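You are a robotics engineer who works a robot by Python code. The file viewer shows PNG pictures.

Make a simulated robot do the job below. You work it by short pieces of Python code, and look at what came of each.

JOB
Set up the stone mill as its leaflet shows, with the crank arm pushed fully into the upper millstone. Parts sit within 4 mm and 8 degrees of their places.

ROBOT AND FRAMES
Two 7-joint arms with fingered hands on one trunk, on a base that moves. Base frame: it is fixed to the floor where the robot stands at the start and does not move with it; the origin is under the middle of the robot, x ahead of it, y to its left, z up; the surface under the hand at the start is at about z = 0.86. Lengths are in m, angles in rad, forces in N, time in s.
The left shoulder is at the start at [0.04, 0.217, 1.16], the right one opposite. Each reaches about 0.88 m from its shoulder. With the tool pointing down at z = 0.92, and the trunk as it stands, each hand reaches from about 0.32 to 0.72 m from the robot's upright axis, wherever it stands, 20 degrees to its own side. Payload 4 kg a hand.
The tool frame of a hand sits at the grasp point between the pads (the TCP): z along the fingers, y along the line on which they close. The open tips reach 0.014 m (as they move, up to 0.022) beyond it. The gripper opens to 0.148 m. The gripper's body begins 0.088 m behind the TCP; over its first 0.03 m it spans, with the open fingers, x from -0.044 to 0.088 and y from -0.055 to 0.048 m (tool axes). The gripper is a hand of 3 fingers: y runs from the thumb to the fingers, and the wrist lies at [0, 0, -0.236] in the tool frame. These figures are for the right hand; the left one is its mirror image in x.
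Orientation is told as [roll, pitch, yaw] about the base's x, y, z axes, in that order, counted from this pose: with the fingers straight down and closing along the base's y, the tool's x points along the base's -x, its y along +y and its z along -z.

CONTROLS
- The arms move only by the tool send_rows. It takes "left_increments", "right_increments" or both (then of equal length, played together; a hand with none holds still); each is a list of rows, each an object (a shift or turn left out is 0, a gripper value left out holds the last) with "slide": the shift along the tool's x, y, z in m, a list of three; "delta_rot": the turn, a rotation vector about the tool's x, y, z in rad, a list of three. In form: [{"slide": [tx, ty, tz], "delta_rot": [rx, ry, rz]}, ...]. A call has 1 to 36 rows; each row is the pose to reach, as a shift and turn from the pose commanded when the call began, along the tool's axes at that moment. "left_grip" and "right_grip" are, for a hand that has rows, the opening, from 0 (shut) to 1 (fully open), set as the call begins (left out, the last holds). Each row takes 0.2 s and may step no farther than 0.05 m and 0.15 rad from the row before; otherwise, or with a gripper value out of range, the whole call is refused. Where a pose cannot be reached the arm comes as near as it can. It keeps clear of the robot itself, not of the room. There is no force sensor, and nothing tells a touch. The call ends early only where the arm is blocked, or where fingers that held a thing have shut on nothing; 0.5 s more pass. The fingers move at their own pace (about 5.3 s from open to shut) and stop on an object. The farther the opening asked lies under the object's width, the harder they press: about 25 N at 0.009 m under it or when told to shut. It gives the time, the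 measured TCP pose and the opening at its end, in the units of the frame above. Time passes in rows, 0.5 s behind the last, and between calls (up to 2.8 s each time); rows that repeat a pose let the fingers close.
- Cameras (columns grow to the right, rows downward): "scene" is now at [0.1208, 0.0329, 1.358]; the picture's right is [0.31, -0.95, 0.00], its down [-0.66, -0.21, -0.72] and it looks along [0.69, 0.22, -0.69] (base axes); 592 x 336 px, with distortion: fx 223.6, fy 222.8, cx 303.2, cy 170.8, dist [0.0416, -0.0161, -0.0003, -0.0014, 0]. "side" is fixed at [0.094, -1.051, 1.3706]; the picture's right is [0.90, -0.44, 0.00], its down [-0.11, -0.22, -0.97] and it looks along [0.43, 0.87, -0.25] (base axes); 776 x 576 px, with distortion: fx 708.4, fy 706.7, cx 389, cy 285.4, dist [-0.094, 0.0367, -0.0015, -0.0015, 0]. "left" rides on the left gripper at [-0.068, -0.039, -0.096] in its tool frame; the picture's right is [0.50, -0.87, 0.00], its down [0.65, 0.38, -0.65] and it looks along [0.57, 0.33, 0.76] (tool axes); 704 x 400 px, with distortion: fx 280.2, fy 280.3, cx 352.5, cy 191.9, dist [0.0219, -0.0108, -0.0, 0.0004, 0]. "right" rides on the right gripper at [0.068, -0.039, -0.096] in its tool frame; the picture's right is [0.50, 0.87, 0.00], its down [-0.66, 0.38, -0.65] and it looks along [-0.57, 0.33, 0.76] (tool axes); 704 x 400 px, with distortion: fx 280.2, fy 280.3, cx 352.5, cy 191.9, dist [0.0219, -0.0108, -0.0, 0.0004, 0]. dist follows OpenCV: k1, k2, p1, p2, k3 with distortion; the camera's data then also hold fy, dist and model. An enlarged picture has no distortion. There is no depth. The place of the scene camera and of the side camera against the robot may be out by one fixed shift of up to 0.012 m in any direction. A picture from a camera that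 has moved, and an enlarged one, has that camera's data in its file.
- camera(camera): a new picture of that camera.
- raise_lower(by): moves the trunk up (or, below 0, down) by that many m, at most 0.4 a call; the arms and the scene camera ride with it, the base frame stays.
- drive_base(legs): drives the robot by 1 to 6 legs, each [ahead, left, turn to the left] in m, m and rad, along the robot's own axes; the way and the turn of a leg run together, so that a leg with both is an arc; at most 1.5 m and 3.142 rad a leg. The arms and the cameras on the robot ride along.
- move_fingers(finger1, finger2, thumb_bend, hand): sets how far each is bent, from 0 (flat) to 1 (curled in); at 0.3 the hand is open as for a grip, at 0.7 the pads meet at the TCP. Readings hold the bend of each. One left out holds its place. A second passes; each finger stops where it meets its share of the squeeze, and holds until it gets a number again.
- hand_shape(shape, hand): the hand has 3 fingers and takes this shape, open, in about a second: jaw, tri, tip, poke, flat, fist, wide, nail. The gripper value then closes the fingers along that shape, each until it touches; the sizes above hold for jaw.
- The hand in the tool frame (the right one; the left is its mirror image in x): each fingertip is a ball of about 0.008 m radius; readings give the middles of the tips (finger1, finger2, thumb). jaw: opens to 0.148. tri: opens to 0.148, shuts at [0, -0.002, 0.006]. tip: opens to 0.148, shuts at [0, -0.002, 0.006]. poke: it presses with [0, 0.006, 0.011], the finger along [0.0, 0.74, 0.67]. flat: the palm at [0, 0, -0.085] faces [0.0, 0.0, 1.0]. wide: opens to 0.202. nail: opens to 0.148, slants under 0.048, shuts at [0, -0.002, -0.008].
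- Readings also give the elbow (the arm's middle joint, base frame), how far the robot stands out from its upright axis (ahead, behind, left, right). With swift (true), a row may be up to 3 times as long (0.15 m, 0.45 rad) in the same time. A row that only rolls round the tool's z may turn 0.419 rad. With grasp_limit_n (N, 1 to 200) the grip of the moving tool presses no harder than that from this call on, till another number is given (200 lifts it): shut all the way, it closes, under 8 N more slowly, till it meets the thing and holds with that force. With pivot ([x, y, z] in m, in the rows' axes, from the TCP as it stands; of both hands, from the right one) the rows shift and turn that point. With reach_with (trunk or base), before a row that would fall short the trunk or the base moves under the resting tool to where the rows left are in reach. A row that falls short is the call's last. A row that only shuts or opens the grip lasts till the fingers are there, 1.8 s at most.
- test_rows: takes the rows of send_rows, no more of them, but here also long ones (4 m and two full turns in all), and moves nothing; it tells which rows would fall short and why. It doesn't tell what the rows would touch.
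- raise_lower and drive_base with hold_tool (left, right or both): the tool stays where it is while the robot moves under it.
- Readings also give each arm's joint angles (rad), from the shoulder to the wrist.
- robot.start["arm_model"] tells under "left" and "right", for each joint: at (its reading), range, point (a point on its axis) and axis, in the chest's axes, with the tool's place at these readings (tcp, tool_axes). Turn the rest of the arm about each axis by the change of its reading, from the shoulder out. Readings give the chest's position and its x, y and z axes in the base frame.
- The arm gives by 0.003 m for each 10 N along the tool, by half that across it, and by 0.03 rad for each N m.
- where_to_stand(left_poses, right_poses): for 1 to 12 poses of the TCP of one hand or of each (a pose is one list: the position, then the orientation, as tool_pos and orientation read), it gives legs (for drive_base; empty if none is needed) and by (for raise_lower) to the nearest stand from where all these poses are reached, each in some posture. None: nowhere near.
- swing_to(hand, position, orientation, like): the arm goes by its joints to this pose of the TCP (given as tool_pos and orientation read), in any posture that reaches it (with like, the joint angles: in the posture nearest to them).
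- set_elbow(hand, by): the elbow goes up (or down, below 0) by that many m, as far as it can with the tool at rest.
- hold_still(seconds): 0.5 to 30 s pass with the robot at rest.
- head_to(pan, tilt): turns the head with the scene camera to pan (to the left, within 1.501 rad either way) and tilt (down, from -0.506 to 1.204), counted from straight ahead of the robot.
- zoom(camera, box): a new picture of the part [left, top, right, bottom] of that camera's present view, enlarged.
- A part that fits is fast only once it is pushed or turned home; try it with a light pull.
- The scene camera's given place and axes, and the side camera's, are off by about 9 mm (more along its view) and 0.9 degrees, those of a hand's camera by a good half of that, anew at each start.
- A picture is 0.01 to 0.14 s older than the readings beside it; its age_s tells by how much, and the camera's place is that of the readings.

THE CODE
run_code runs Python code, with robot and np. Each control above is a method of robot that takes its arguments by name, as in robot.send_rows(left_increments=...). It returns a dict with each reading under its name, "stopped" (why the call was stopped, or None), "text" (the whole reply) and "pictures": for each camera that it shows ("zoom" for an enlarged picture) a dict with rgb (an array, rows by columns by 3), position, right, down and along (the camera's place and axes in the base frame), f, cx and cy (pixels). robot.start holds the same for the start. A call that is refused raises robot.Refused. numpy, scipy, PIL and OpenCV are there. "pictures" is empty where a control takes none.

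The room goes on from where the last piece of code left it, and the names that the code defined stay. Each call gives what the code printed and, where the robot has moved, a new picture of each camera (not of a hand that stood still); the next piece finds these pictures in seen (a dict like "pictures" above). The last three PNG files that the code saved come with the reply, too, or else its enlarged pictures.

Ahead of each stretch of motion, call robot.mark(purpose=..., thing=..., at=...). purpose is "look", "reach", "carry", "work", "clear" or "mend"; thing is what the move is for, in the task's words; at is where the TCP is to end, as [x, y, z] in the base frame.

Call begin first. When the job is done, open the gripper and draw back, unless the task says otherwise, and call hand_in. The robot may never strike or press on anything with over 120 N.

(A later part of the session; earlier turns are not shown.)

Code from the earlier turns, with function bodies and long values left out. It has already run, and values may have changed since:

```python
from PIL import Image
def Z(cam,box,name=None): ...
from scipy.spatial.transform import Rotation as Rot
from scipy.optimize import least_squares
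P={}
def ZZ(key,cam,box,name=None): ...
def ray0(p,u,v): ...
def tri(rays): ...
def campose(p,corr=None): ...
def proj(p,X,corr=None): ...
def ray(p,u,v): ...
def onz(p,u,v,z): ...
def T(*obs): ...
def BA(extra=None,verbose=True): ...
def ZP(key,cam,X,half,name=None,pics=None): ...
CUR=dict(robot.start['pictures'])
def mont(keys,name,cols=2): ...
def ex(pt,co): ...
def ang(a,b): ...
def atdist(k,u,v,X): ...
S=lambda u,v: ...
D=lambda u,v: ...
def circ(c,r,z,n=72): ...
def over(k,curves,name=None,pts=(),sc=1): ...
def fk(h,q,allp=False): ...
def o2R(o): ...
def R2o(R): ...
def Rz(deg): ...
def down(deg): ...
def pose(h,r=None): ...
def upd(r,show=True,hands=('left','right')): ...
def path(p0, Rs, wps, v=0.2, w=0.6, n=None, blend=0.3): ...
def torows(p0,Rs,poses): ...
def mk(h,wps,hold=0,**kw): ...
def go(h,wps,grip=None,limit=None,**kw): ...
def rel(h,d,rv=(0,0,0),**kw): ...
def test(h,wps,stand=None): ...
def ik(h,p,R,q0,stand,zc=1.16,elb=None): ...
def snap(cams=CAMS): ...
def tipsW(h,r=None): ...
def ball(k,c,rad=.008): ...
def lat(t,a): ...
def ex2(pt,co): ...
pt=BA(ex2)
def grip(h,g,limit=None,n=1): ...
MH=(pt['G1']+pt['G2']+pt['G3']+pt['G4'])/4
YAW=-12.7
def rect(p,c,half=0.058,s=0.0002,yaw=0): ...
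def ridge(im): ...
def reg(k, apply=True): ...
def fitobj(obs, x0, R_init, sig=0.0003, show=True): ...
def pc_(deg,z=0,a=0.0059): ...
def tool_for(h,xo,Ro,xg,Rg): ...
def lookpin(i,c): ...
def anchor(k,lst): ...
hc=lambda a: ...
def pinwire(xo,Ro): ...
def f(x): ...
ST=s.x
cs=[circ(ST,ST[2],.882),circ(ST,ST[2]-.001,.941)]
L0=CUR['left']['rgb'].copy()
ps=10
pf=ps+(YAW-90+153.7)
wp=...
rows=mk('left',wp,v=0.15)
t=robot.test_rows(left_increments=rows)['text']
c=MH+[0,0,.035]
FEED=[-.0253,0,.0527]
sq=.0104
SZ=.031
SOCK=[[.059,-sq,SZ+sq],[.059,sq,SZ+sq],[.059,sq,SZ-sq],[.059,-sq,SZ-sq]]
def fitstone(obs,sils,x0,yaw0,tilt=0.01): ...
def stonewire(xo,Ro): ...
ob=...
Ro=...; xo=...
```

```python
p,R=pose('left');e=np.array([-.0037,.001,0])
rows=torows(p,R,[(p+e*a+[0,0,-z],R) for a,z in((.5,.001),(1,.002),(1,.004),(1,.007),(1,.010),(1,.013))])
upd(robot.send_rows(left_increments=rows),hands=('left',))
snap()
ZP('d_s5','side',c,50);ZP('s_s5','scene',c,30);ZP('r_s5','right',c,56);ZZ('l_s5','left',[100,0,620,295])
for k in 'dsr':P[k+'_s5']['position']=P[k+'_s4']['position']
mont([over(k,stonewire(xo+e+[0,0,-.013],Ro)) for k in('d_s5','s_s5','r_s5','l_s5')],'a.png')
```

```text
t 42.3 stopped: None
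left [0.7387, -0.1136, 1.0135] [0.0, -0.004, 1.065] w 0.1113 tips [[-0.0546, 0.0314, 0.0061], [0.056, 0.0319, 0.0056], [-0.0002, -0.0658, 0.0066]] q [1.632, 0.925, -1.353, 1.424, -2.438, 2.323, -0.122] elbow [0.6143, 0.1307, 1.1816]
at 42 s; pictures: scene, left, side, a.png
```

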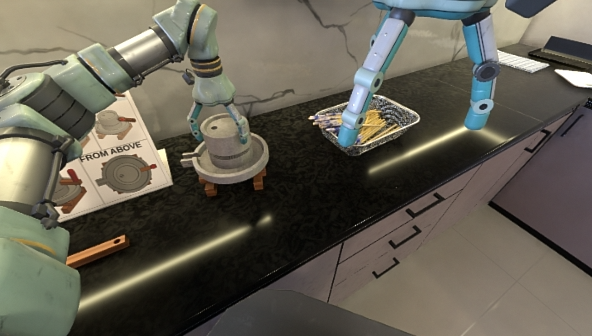

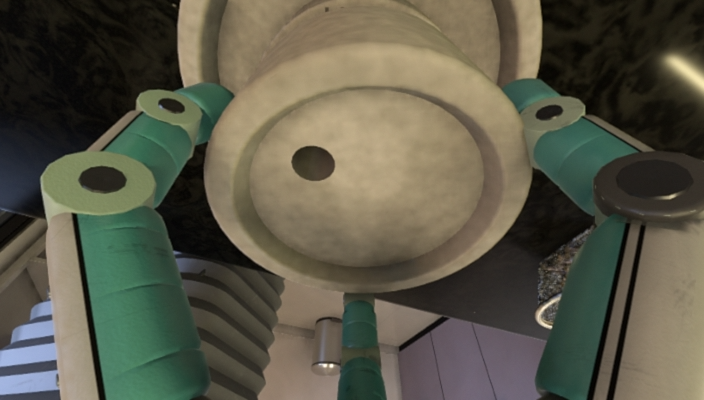

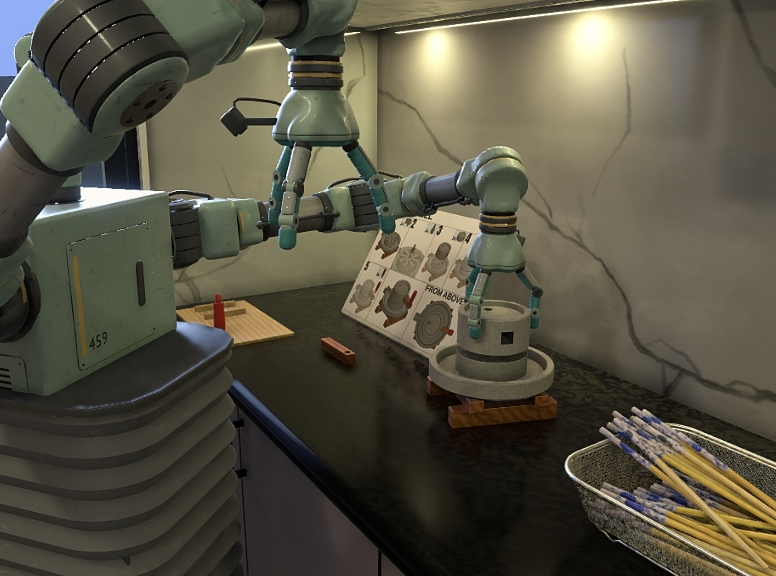

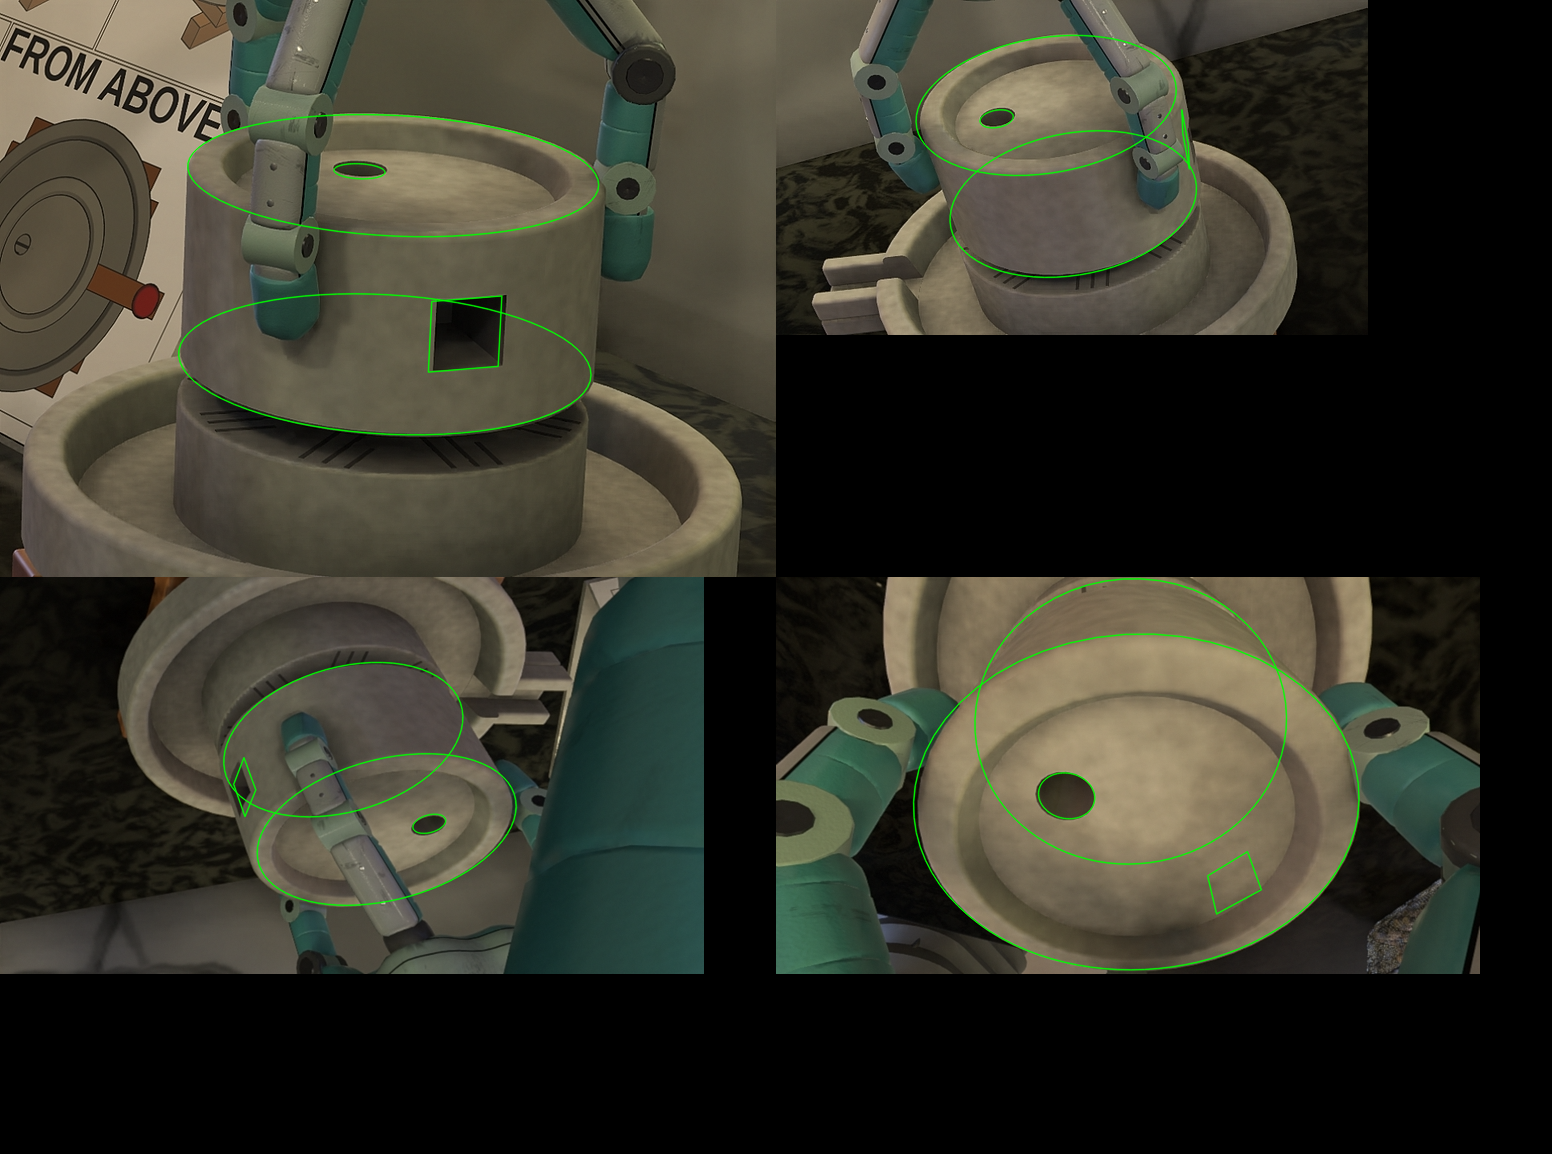

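```python
rel('left',[-.0004,0,-.0135],n=6)
snap()
ZP('d_s6','side',c,50);ZP('s_s6','scene',c,30);ZP('r_s6','right',c,56);ZZ('l_s6','left',[100,0,620,295])
for k in 'dsr':P[k+'_s6']['position']=P[k+'_s4']['position']
mont([over(k,stonewire(MH,Rz(YAW-90))) for k in('d_s6','s_s6','r_s6','l_s6')],'a.png')
ZP('d_k6','side',MH+Rz(YAW-90)@[.06,0,.02],18,'b.png')
```

```text
t 43.8 stopped: None
left [0.7407, -0.1134, 1.0013] [0.0, -0.006, 1.065] w 0.1113 tips [[-0.0546, 0.0314, 0.0061], [0.0559, 0.0329, 0.0057], [-0.0002, -0.0658, 0.0066]] q [1.602, 0.927, -1.346, 1.431, -2.436, 2.3, -0.105] elbow [0.6182, 0.1322, 1.1734]
at 44 s; pictures: scene, left, side, a.png, b.png
```

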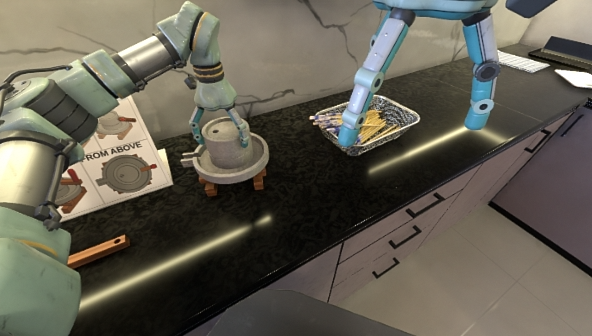

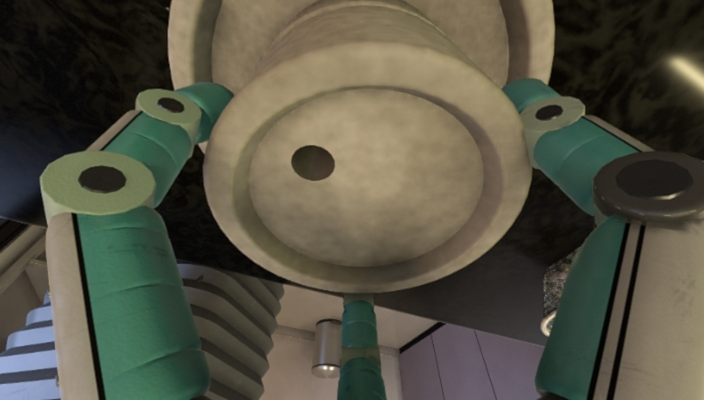

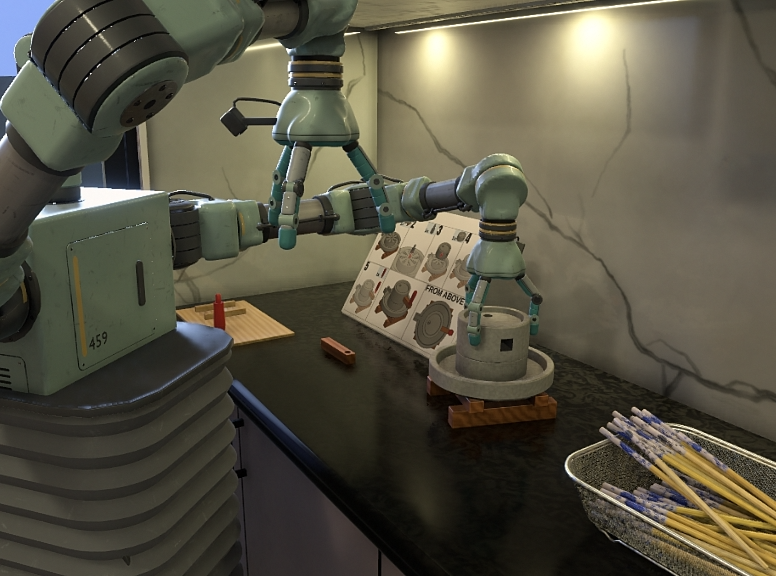

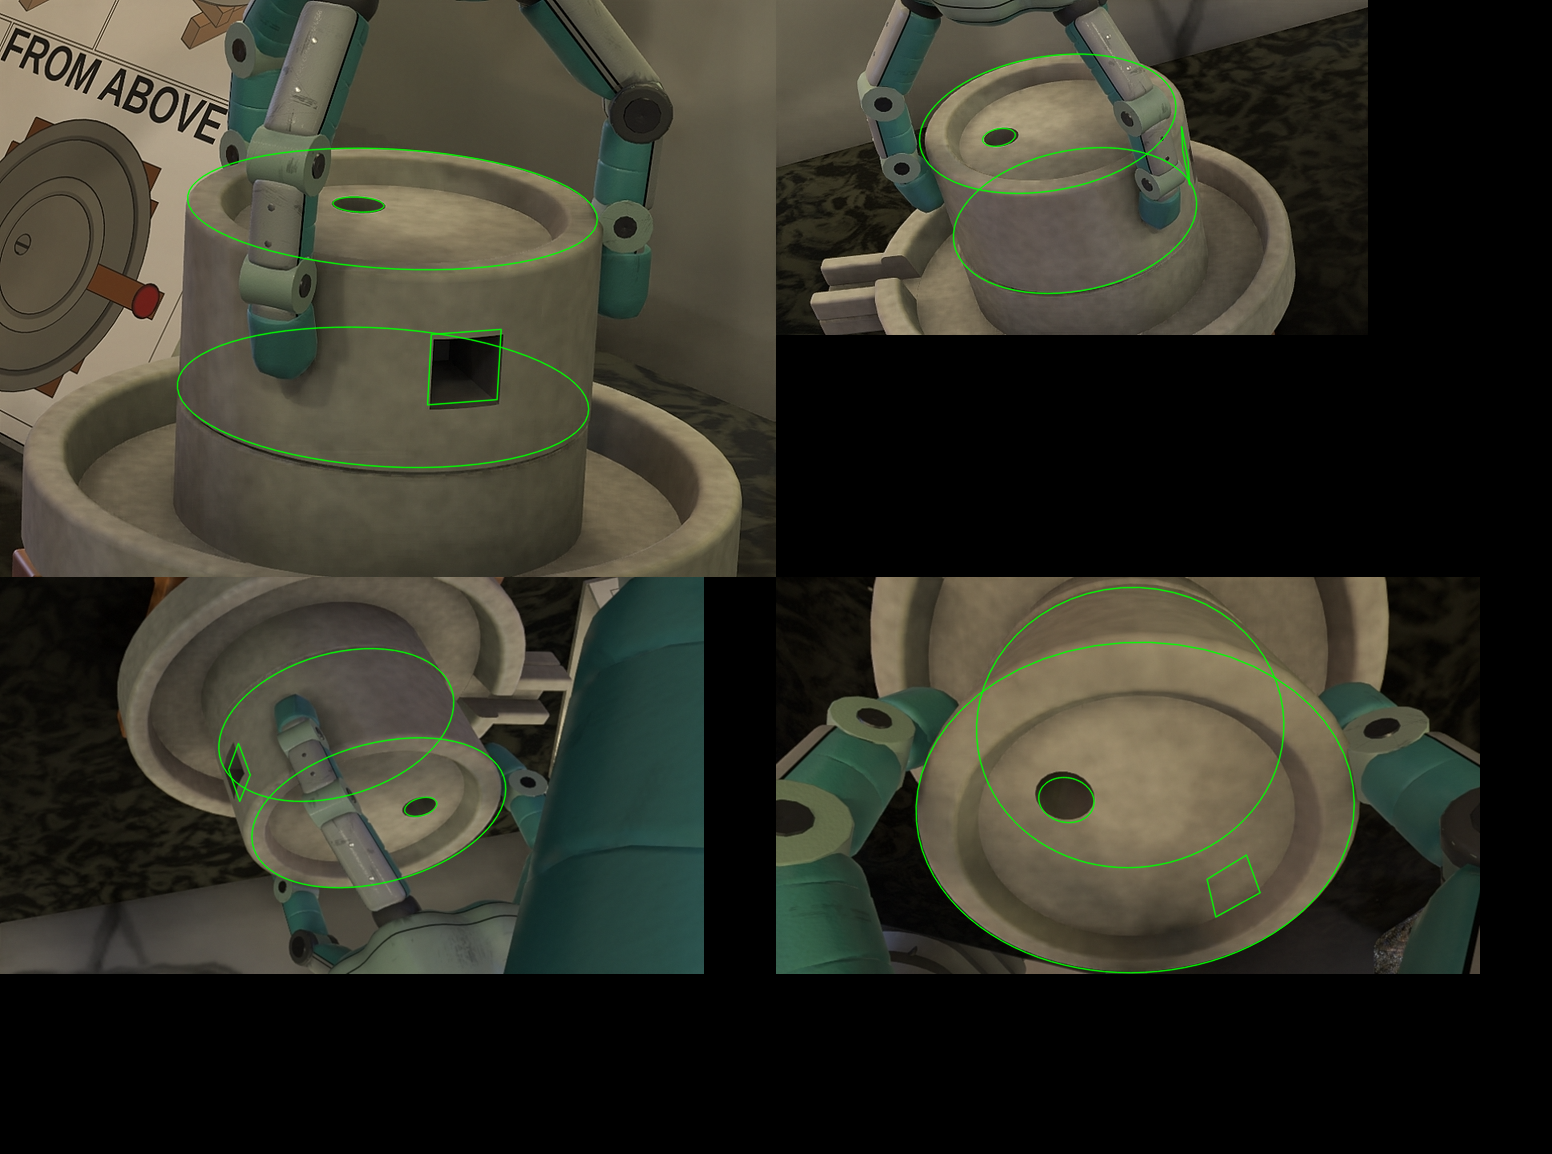

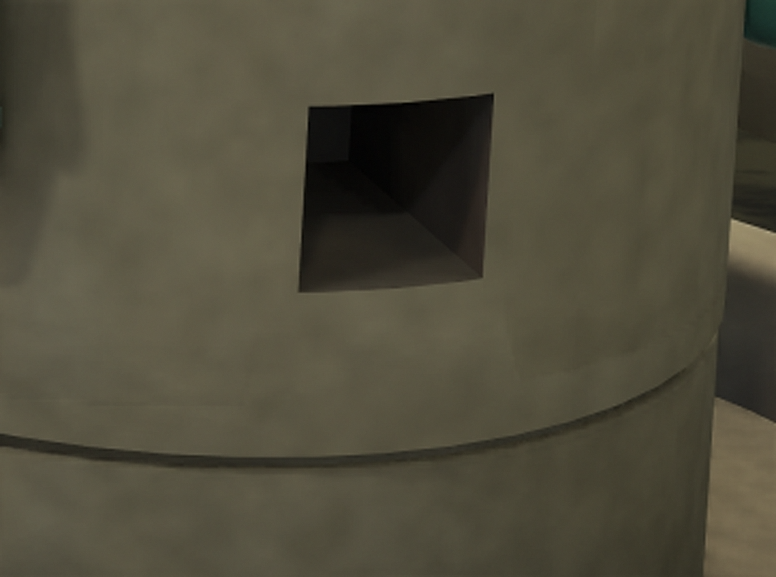

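```python
robot.mark(purpose='clear',thing='upper millstone',at=[0.657,-0.107,1.065])
grip('left',0.97)
Ac=(pt['A1']+pt['A2'])/2;ad=(pt['A3']+pt['A4']-pt['A1']-pt['A2'])/2;AL=np.linalg.norm(ad);ad/=AL;AY=np.degrees(np.arctan2(ad[1],ad[0]));print(Ac,AL,AY)
u=Rz(YAW-90)@[1,0,0]
g=Ac+ad*.03
for hd in (12,20,28):
    print(hd)
    test('right',[([g[0],g[1],.95],down(AY)),([g[0],g[1],.876],down(AY)),([g[0],g[1],.95],down(AY)),([.58,-.1,1.04],down(88)),([.64,-.26,1.01],down(80)),(MH+u*.16+[0,0,.036],down(77.3)),(MH+u*.10+[0,0,.036],down(77.3))],(.075,-.04,hd))
```

```text
t 45.7 stopped: None
left [0.7388, -0.1143, 1.001] [0.0, -0.004, 1.065] w 0.1447 tips [[-0.0701, 0.0397, 0.0056], [0.0682, 0.0398, 0.0061], [-0.0002, -0.0808, 0.0061]] q [1.597, 0.927, -1.342, 1.426, -2.433, 2.292, -0.105] elbow [0.6187, 0.1351, 1.1718]
[0.602  0.1628 0.8792] 0.11319164516130391 96.07176472798407
12
every row is in reach
right fingertips at the last pose, as now bent (base frame): [[0.227, -0.654, 0.989], [0.357, -0.598, 0.99], [0.34, -0.739, 0.99]]
20
every row is in reach
right fingertips at the last pose, as now bent (base frame): [[0.14, -0.669, 0.989], [0.277, -0.632, 0.989], [0.24, -0.769, 0.989]]
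28
every row is in reach
right fingertips at the last pose, as now bent (base frame): [[0.052, -0.672, 0.989], [0.193, -0.655, 0.989], [0.137, -0.785, 0.989]]
at 46 s; pictures: scene, left, side
```

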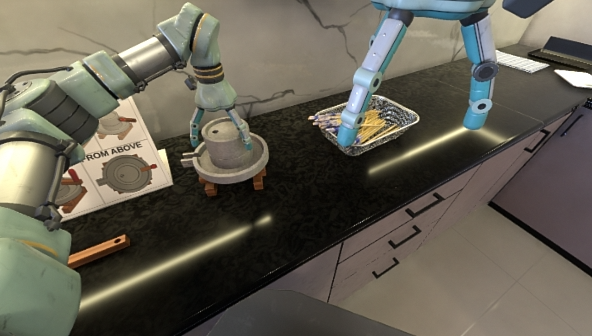

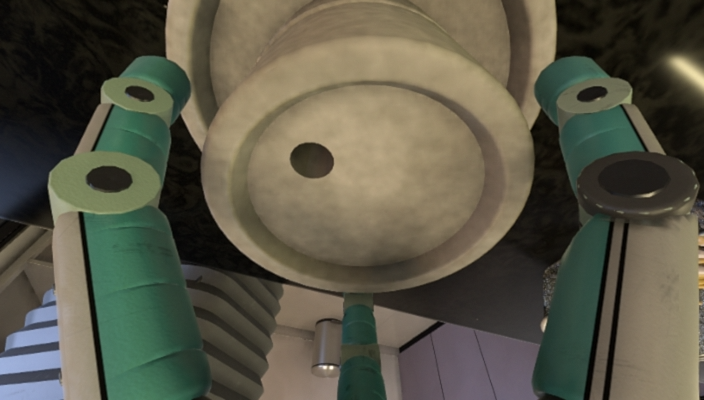

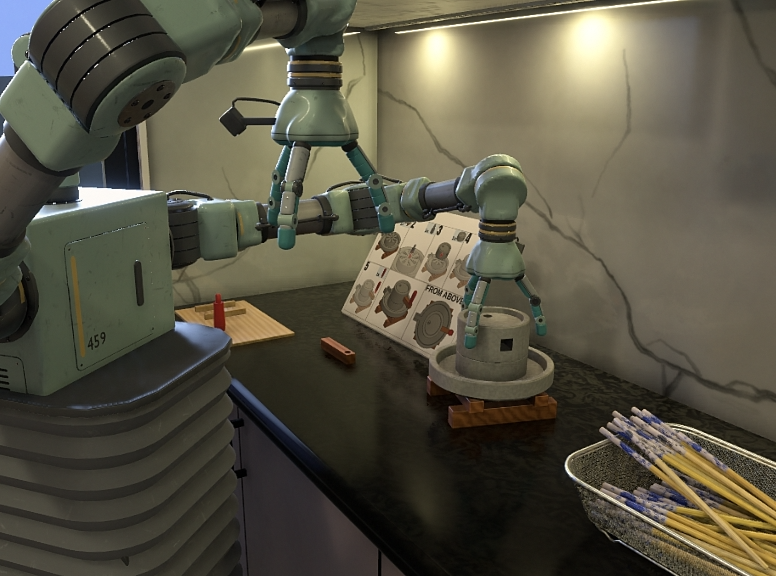

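```python
p,R=pose('left')
go('left',[(p+[0,0,.047],R),([.655,-.107,1.068],down(52))],v=0.15)
snap()
ZP('d_s7','side',c,50);ZP('s_s7','scene',c,30);ZP('r_s7','right',c,56)
sc_=MH+u*.059+[0,0,.03]
ZP('d_k7','side',sc_,14,'b.png');ZP('r_k7','right',sc_,14,'c.png')
mont(['d_s7','s_s7','r_s7'],'a.png')
im=P['d_k7']['rgb'];Image.fromarray((255*(im/255.)**0.6).astype(np.uint8)).save('b.png')
```

```text
t 48.0 stopped: None
left [0.655, -0.106, 1.0673] [0.006, -0.002, 0.913] w 0.1447 tips [[-0.0701, 0.0397, 0.0056], [0.0682, 0.0398, 0.0061], [-0.0002, -0.0808, 0.0061]] q [1.799, 0.981, -1.417, 1.728, -2.309, 2.421, -0.056] elbow [0.6083, 0.1562, 1.2141]
at 48 s; pictures: scene, left, side, c.png, a.png, b.png
```

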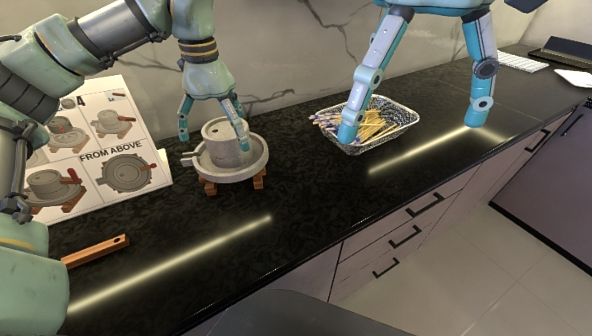

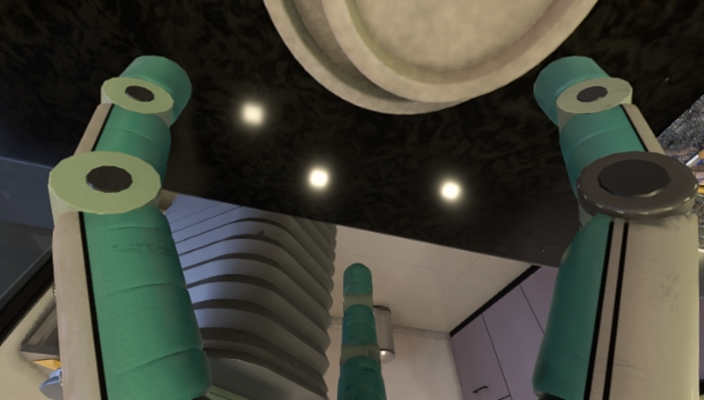

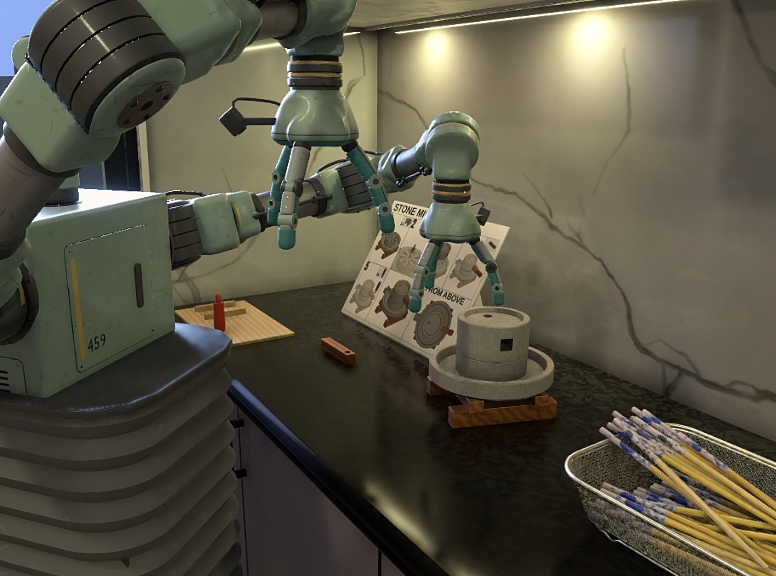

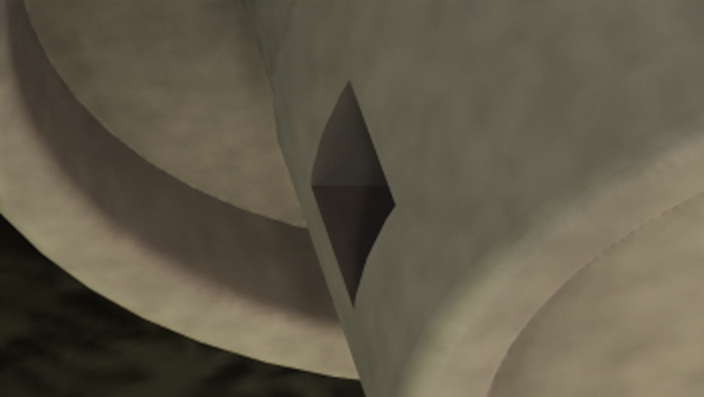

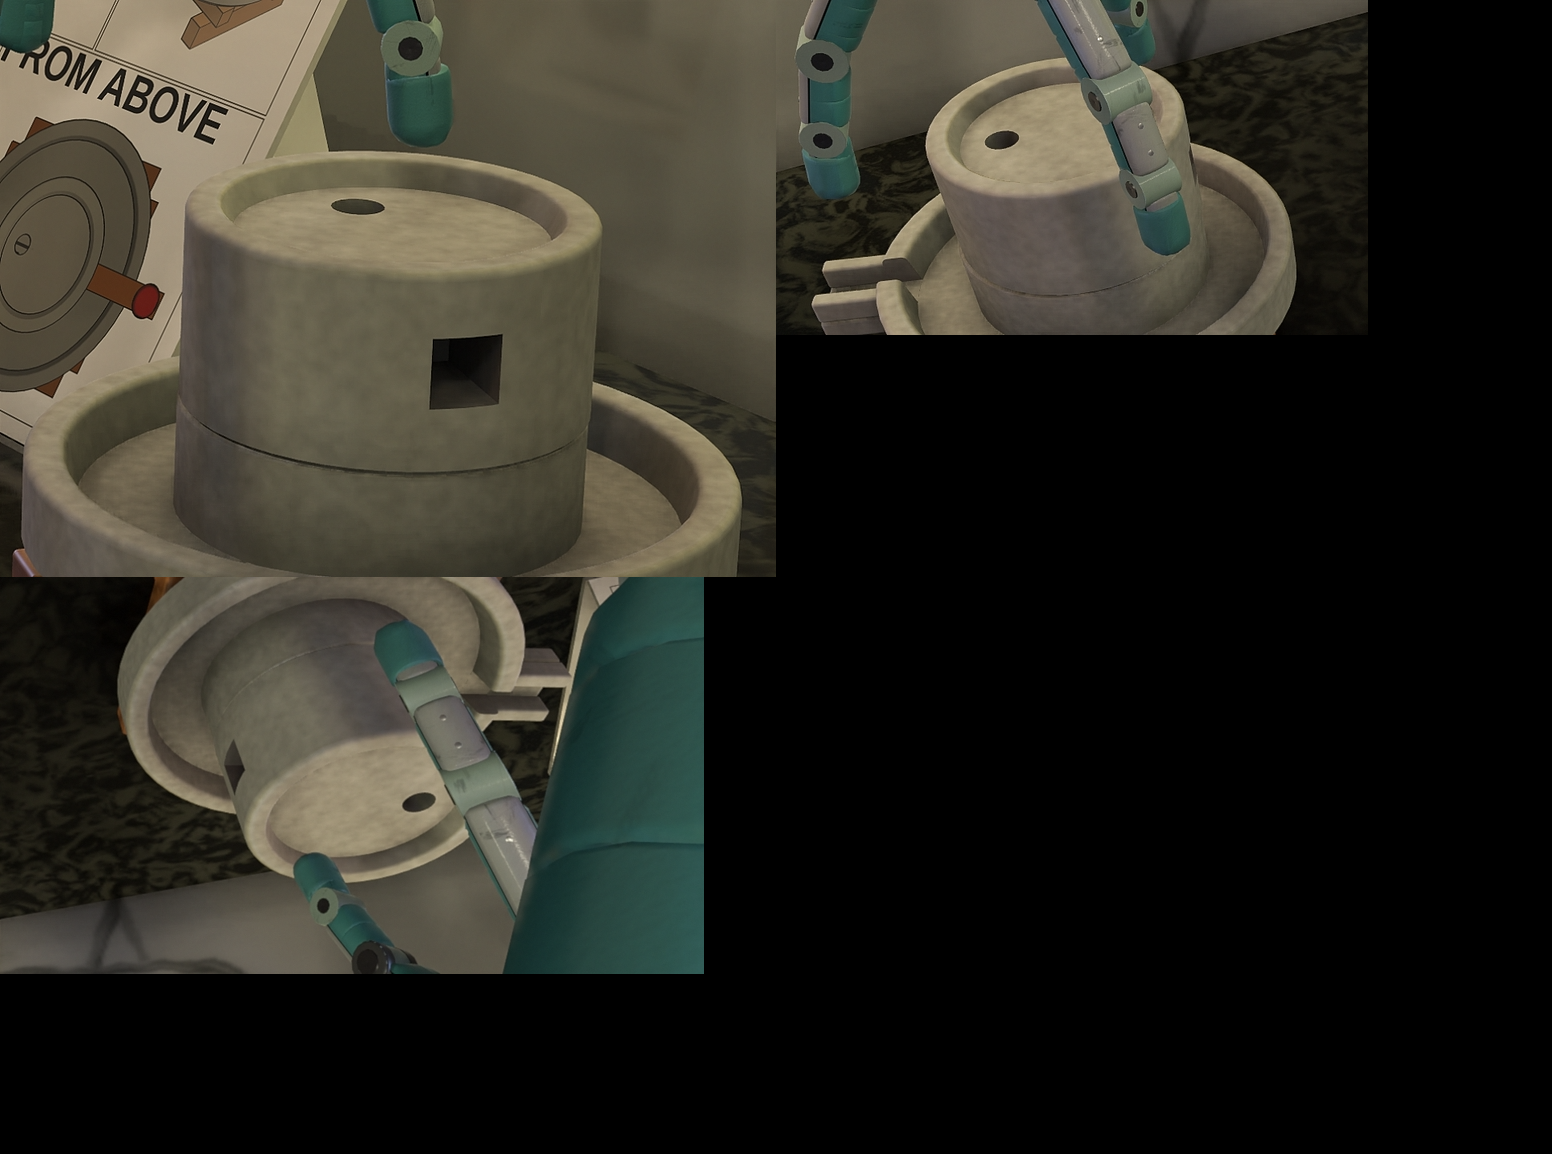

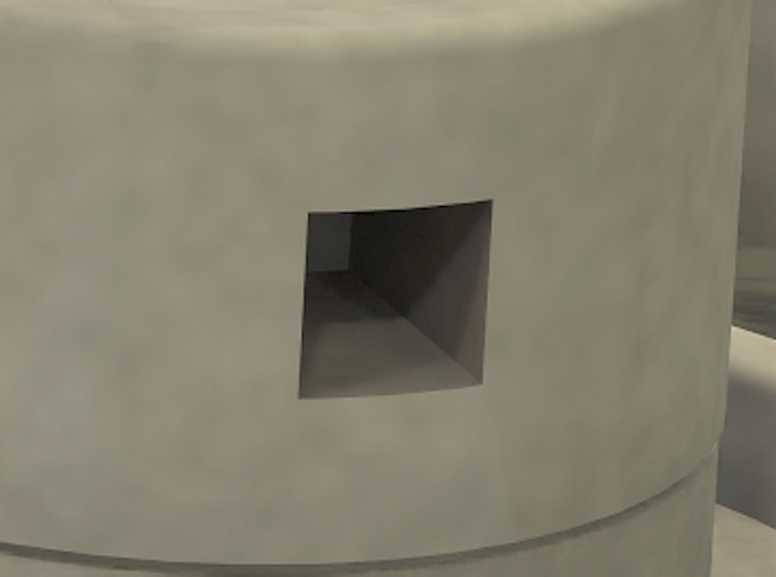

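```python
P['r_k7']['position']=P['r_k7']['position']-[.0018,.0014,0];P['r_s7']['position']=P['r_s7']['position']-[.0018,.0014,0];P['s_s7']['position']=P['s_s7']['position']-[.0047,.0015,0]
dk=[(308,212),(493,199),(483,383.5),(298.5,398.5)];rk=[(396,205),(353,308),(311,186),(349.5,80)]
K=np.array([T(('d_k7',*a),('r_k7',*b))[0] for a,b in zip(dk,rk)])
Rm=Rz(YAW-90)
print((K-MH)@Rm)
def oncyl(k,u_,v_,c,r):
    o,d=ray(k,u_,v_);w=(o-c)[:2];a=d[:2]@d[:2];b=2*w@d[:2];cc=w@w-r*r
    return o+d*(-b-np.sqrt(b*b-4*a*cc))/2/a
K2=np.array([oncyl('d_k7',*a,MH+[.0004,-.0002,0],.0603) for a in dk]);print((K2-MH)@Rm)
bk=onz('d_k7',349,270,K2[2][2]);print('back',(bk-MH)@Rm,(bk-K2[2])@Rm)
fd=T(('d_s7',358,206.5),('s_s7',226,140),('r_s7',418.5,225));print(fd,(fd[0]-MH)@Rm)
robot.mark(purpose='reach',thing='crank arm',at=[g[0],g[1],0.877])
r=upd(robot.drive_base(legs=[[0,0,1.075]]))
r=upd(robot.head_to(pan=-0.3,tilt=0.70),show=False)
print(r['text'])
snap()
```

```text
[[ 0.0612 -0.0113  0.0404]
 [ 0.0615  0.0094  0.0404]
 [ 0.0613  0.0096  0.0198]
 [ 0.0613 -0.0113  0.0197]]
[[ 0.0595 -0.0102  0.0402]
 [ 0.0595  0.0106  0.0402]
 [ 0.0595  0.0107  0.0195]
 [ 0.0595 -0.0101  0.0194]]
back [0.023  0.0106 0.0195] [-0.0366 -0.0002  0.    ]
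(array([ 0.7456, -0.0905,  1.0114]), array([0.0005, 0.0003, 0.0008])) [-0.0249 -0.0006  0.0517]
t 50.9 stopped: None
left [0.4094, 0.4364, 1.0676] [0.004, 0.0, 1.988] w 0.1447 tips [[-0.0701, 0.0397, 0.0056], [0.0682, 0.0398, 0.0061], [-0.0002, -0.0808, 0.0061]] q [1.801, 0.979, -1.417, 1.728, -2.309, 2.423, -0.056] elbow [0.1606, 0.5224, 1.2107]
right [0.4341, 0.0982, 1.2287] [-0.001, 0.003, 0.335] w 0.1478 tips [[0.0711, 0.0414, 0.0057], [-0.0712, 0.0405, 0.0061], [0.0002, -0.0822, 0.0063]] q [2.29, 0.182, -1.538, 1.522, -1.627, 2.175, 2.227] elbow [0.4577, -0.179, 1.4002]
time: 52.3
left_tool_pos: [0.4099, 0.436, 1.0676]
left_orientation: [0.004, 0.0, 1.988]
left_width: 0.1447
left_shape: jaw
left_bend: [0.31, 0.31, 0.31]
left_fingertips: [[-0.0701, 0.0397, 0.0056], [0.0682, 0.0398, 0.0061], [-0.0002, -0.0808, 0.0061]]
left_joint angles: [1.801, 0.981, -1.417, 1.728, -2.309, 2.423, -0.058]
left_elbow: [0.1606, 0.5224, 1.2107]
right_tool_pos: [0.4345, 0.0977, 1.2287]
right_orientation: [0.001, 0.003, 0.335]
right_width: 0.1478
right_shape: jaw
right_bend: [0.3, 0.3, 0.3]
right_fingertips: [[0.0711, 0.0414, 0.0057], [-0.0712, 0.0405, 0.0061], [0.0002, -0.0822, 0.0063]]
right_joint angles: [2.29, 0.182, -1.536, 1.522, -1.627, 2.175, 2.227]
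right_elbow: [0.4577, -0.179, 1.4002]
trunk travel left (down, up): [-0.328, 0.177]
robot x, y, heading: [0.0797, -0.0404, 0.33]
stands out: [0.561, 0.276, 0.577, 0.31]
chest position: [0.0807, -0.0363, 1.1571]
chest axes: [[0.9444, 0.3288, -0.0042], [-0.3288, 0.9444, -0.0016], [0.0035, 0.0029, 1.0]]
head pan, tilt: [-0.3, 0.7]
at 52 s; pictures: scene, right, left, side
```

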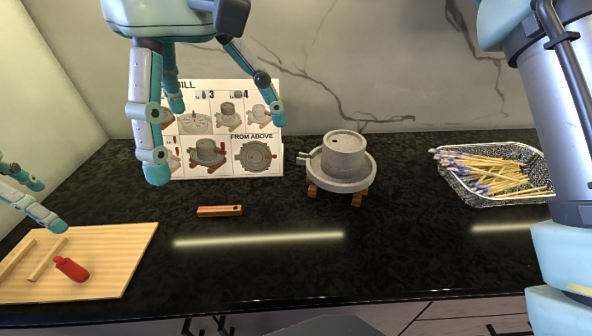

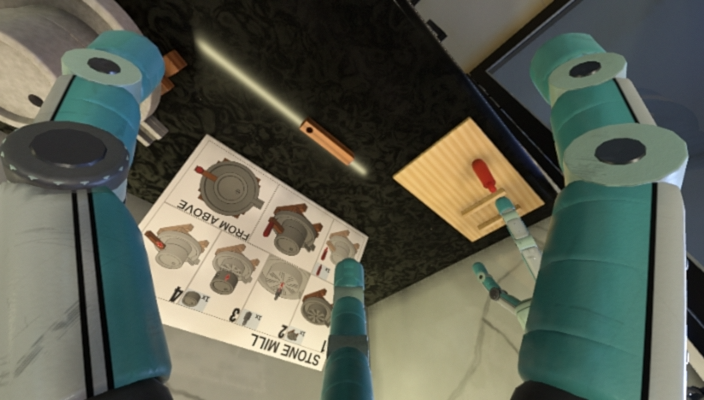

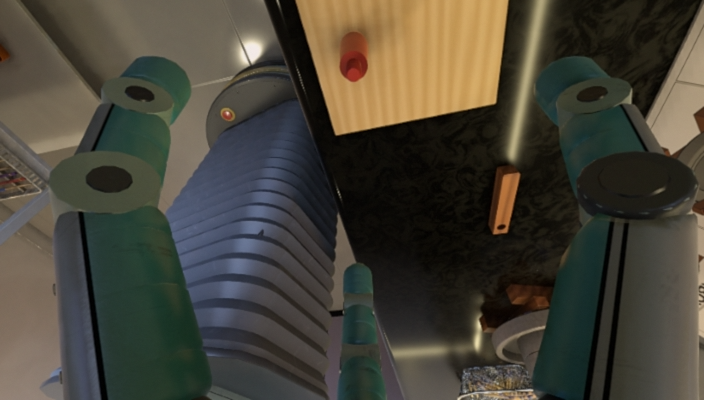

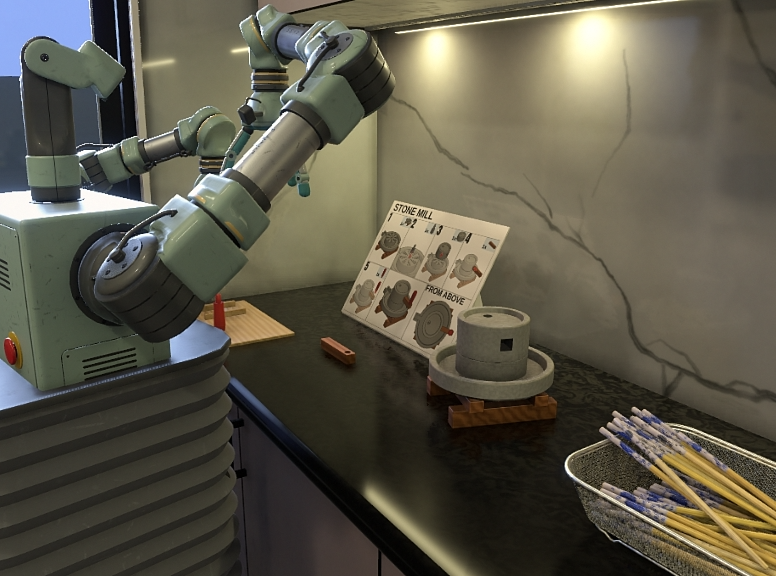

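```python
Rg=down(AY)
g=Ac+ad*.029+Rg[:,1]*.0065;g[2]=.876;print(g)
robot.mark(purpose='reach',thing='crank arm',at=g.tolist())
rows=mk('right',[(g+[-.02,-.01,.11],down(AY-8)),(g+[0,0,.035],Rg)],v=0.2,w=0.5);print(len(rows))
t=robot.test_rows(right_increments=rows)['text'];print(t);assert t.startswith('every row')
upd(robot.send_rows(right_increments=rows,right_grip=0.38),hands=('right',))
snap()
def barwire(xo,Ro,L=.114,a=.0098):
    # origin: middle of the hole end; x along the bar
    W=lambda m:xo+np.array(m)@Ro.T
    sqr=lambda x:[[x,-a,-a],[x,a,-a],[x,a,a],[x,-a,a],[x,-a,-a]]
    return [W(sqr(0)),W(sqr(L))]+[W([[0,y,z],[L,y,z]]) for y in(-a,a) for z in(-a,a)]+[W(circ([.0145,0],.00625,a))]
B0=Ac-[0,0,.0098]
cc=B0+ad*.05+[0,0,.015]
ZP('d_a1','side',cc,40);ZP('s_a1','scene',cc,22);ZP('r_a1','right',cc,120);ZP('l_a1','left',cc,55)
mont([over(k,barwire(B0,Rz(AY))+[ball(k,t) for t in tipsW('right')]) for k in('d_a1','s_a1','r_a1','l_a1')],'a.png')
```

```text
[0.5925 0.1909 0.876 ]
17
every row is in reach
right fingertips at the last pose, as now bent (base frame): [[0.559, 0.113, 0.906], [0.544, 0.255, 0.906], [0.674, 0.197, 0.906]]
t 57.1 stopped: None
right [0.5941, 0.188, 0.9087] [0.0, -0.001, 1.677] w 0.0563 tips [[0.0312, 0.0182, 0.006], [-0.0307, 0.0171, 0.0065], [0.0, -0.0357, 0.006]] q [1.696, -0.01, -1.852, 1.112, -1.826, 1.644, 0.817] elbow [0.5178, -0.0816, 1.1952]
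at 57 s; pictures: scene, right, side, a.png
```

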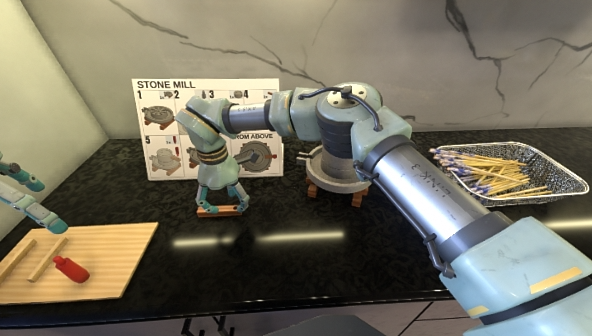

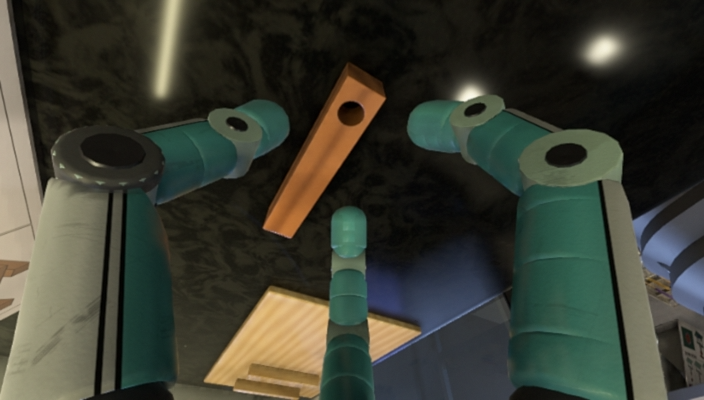

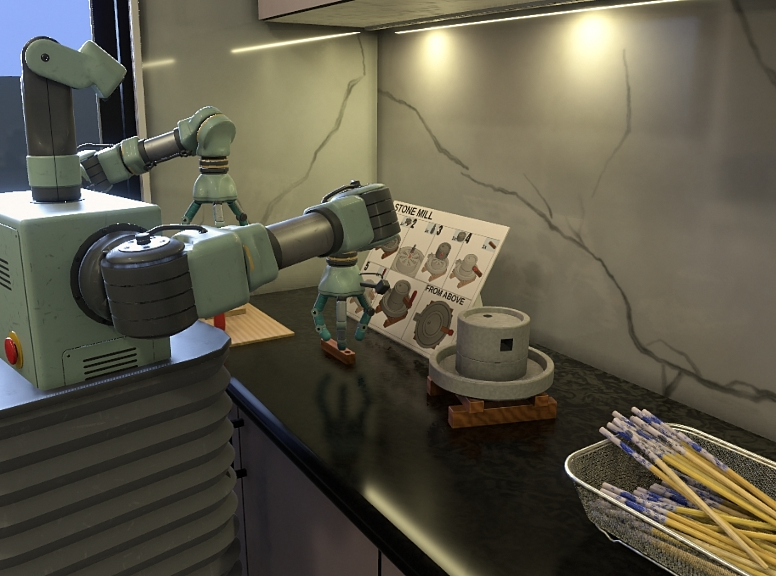

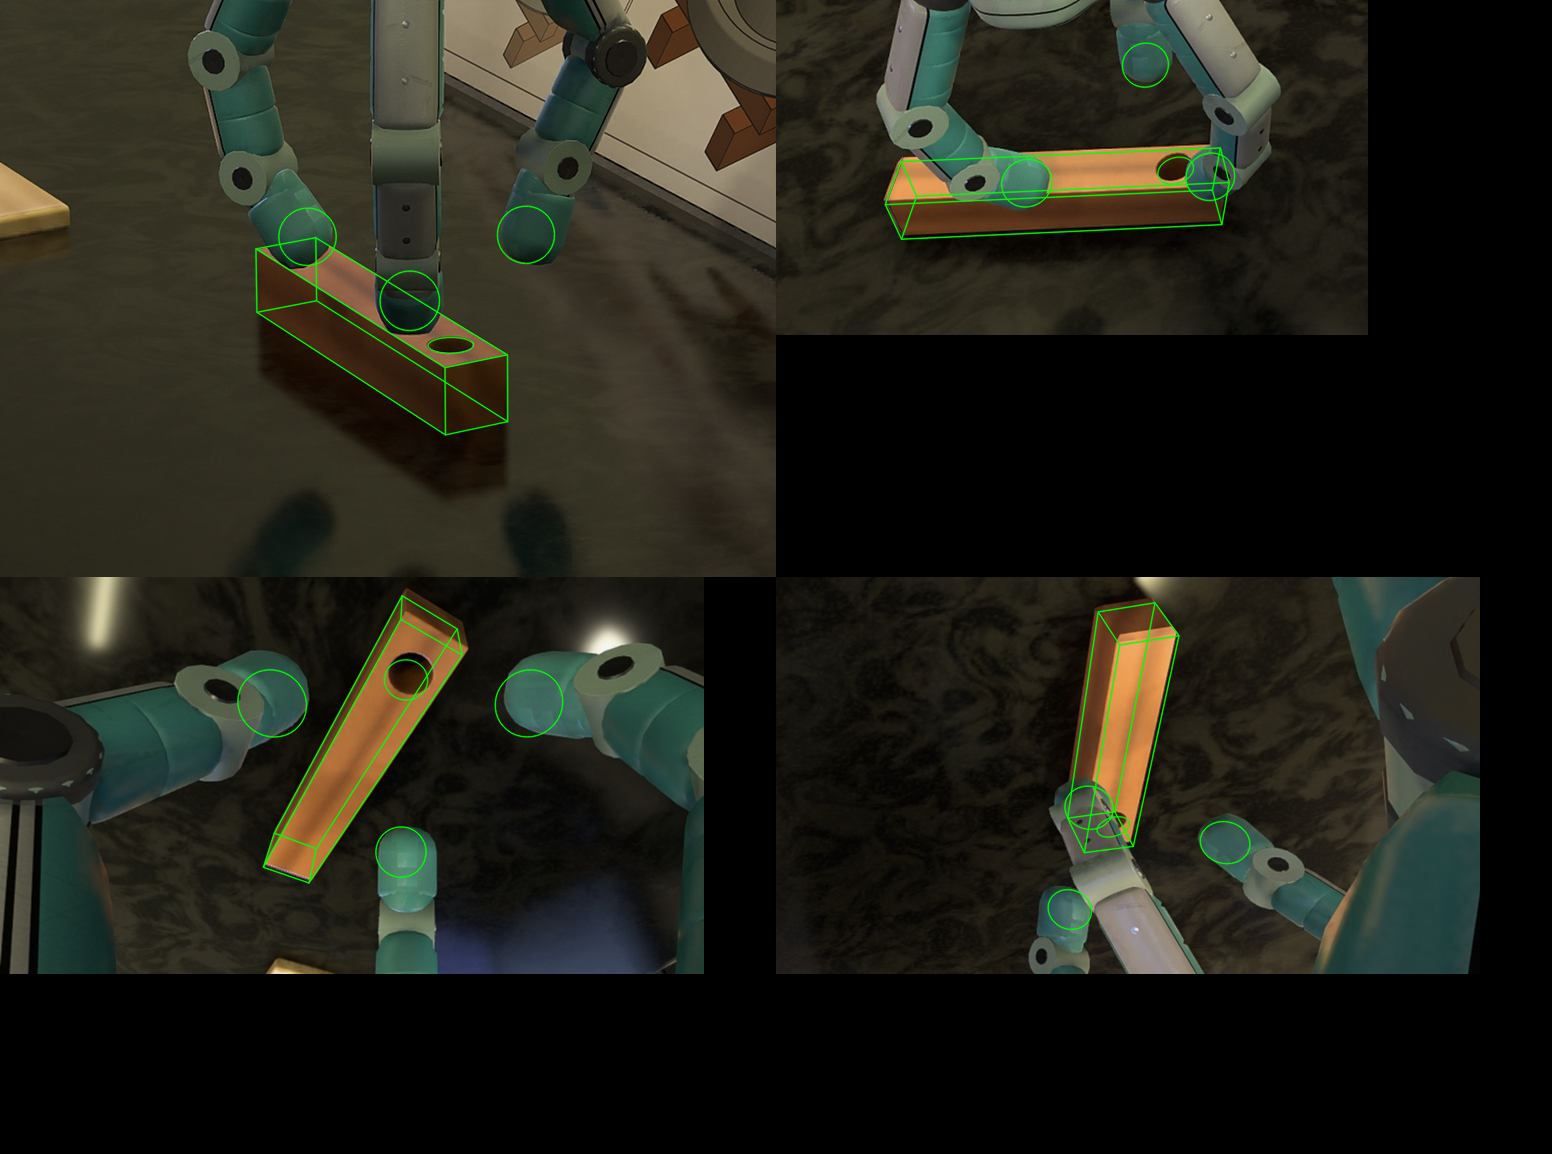

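```python
go('right',[(g+[0,0,.016],Rg),(g+[0,0,.0005],Rg)],v=0.06)
snap();ZP('d_a2','side',cc,40)
r=grip('right',0,limit=200)
snap()
ZP('d_a3','side',cc,40);ZP('s_a3','scene',cc,22);ZP('r_a3','right',cc,130);ZP('l_a3','left',cc,55)
mont([over(k,barwire(B0,Rz(AY))) for k in('d_a2','d_a3','s_a3','r_a3')],'a.png')
```

```text
t 58.8 stopped: None
right [0.5918, 0.1919, 0.8791] [0.0, 0.001, 1.677] w 0.0563 tips [[0.0312, 0.0182, 0.006], [-0.0307, 0.0171, 0.0065], [0.0, -0.0357, 0.006]] q [1.646, -0.024, -1.864, 1.098, -1.845, 1.602, 0.84] elbow [0.5202, -0.0746, 1.1777]
t 60.8 stopped: None
right [0.592, 0.1916, 0.8789] [0.0, -0.001, 1.677] w 0.0235 tips [[0.0056, 0.0102, 0.0012], [-0.0054, 0.0097, 0.0012], [0.0003, -0.0208, 0.0059]] q [1.644, -0.023, -1.864, 1.098, -1.845, 1.602, 0.84] elbow [0.5202, -0.0746, 1.1777]
at 61 s; pictures: scene, right, side, a.png
```

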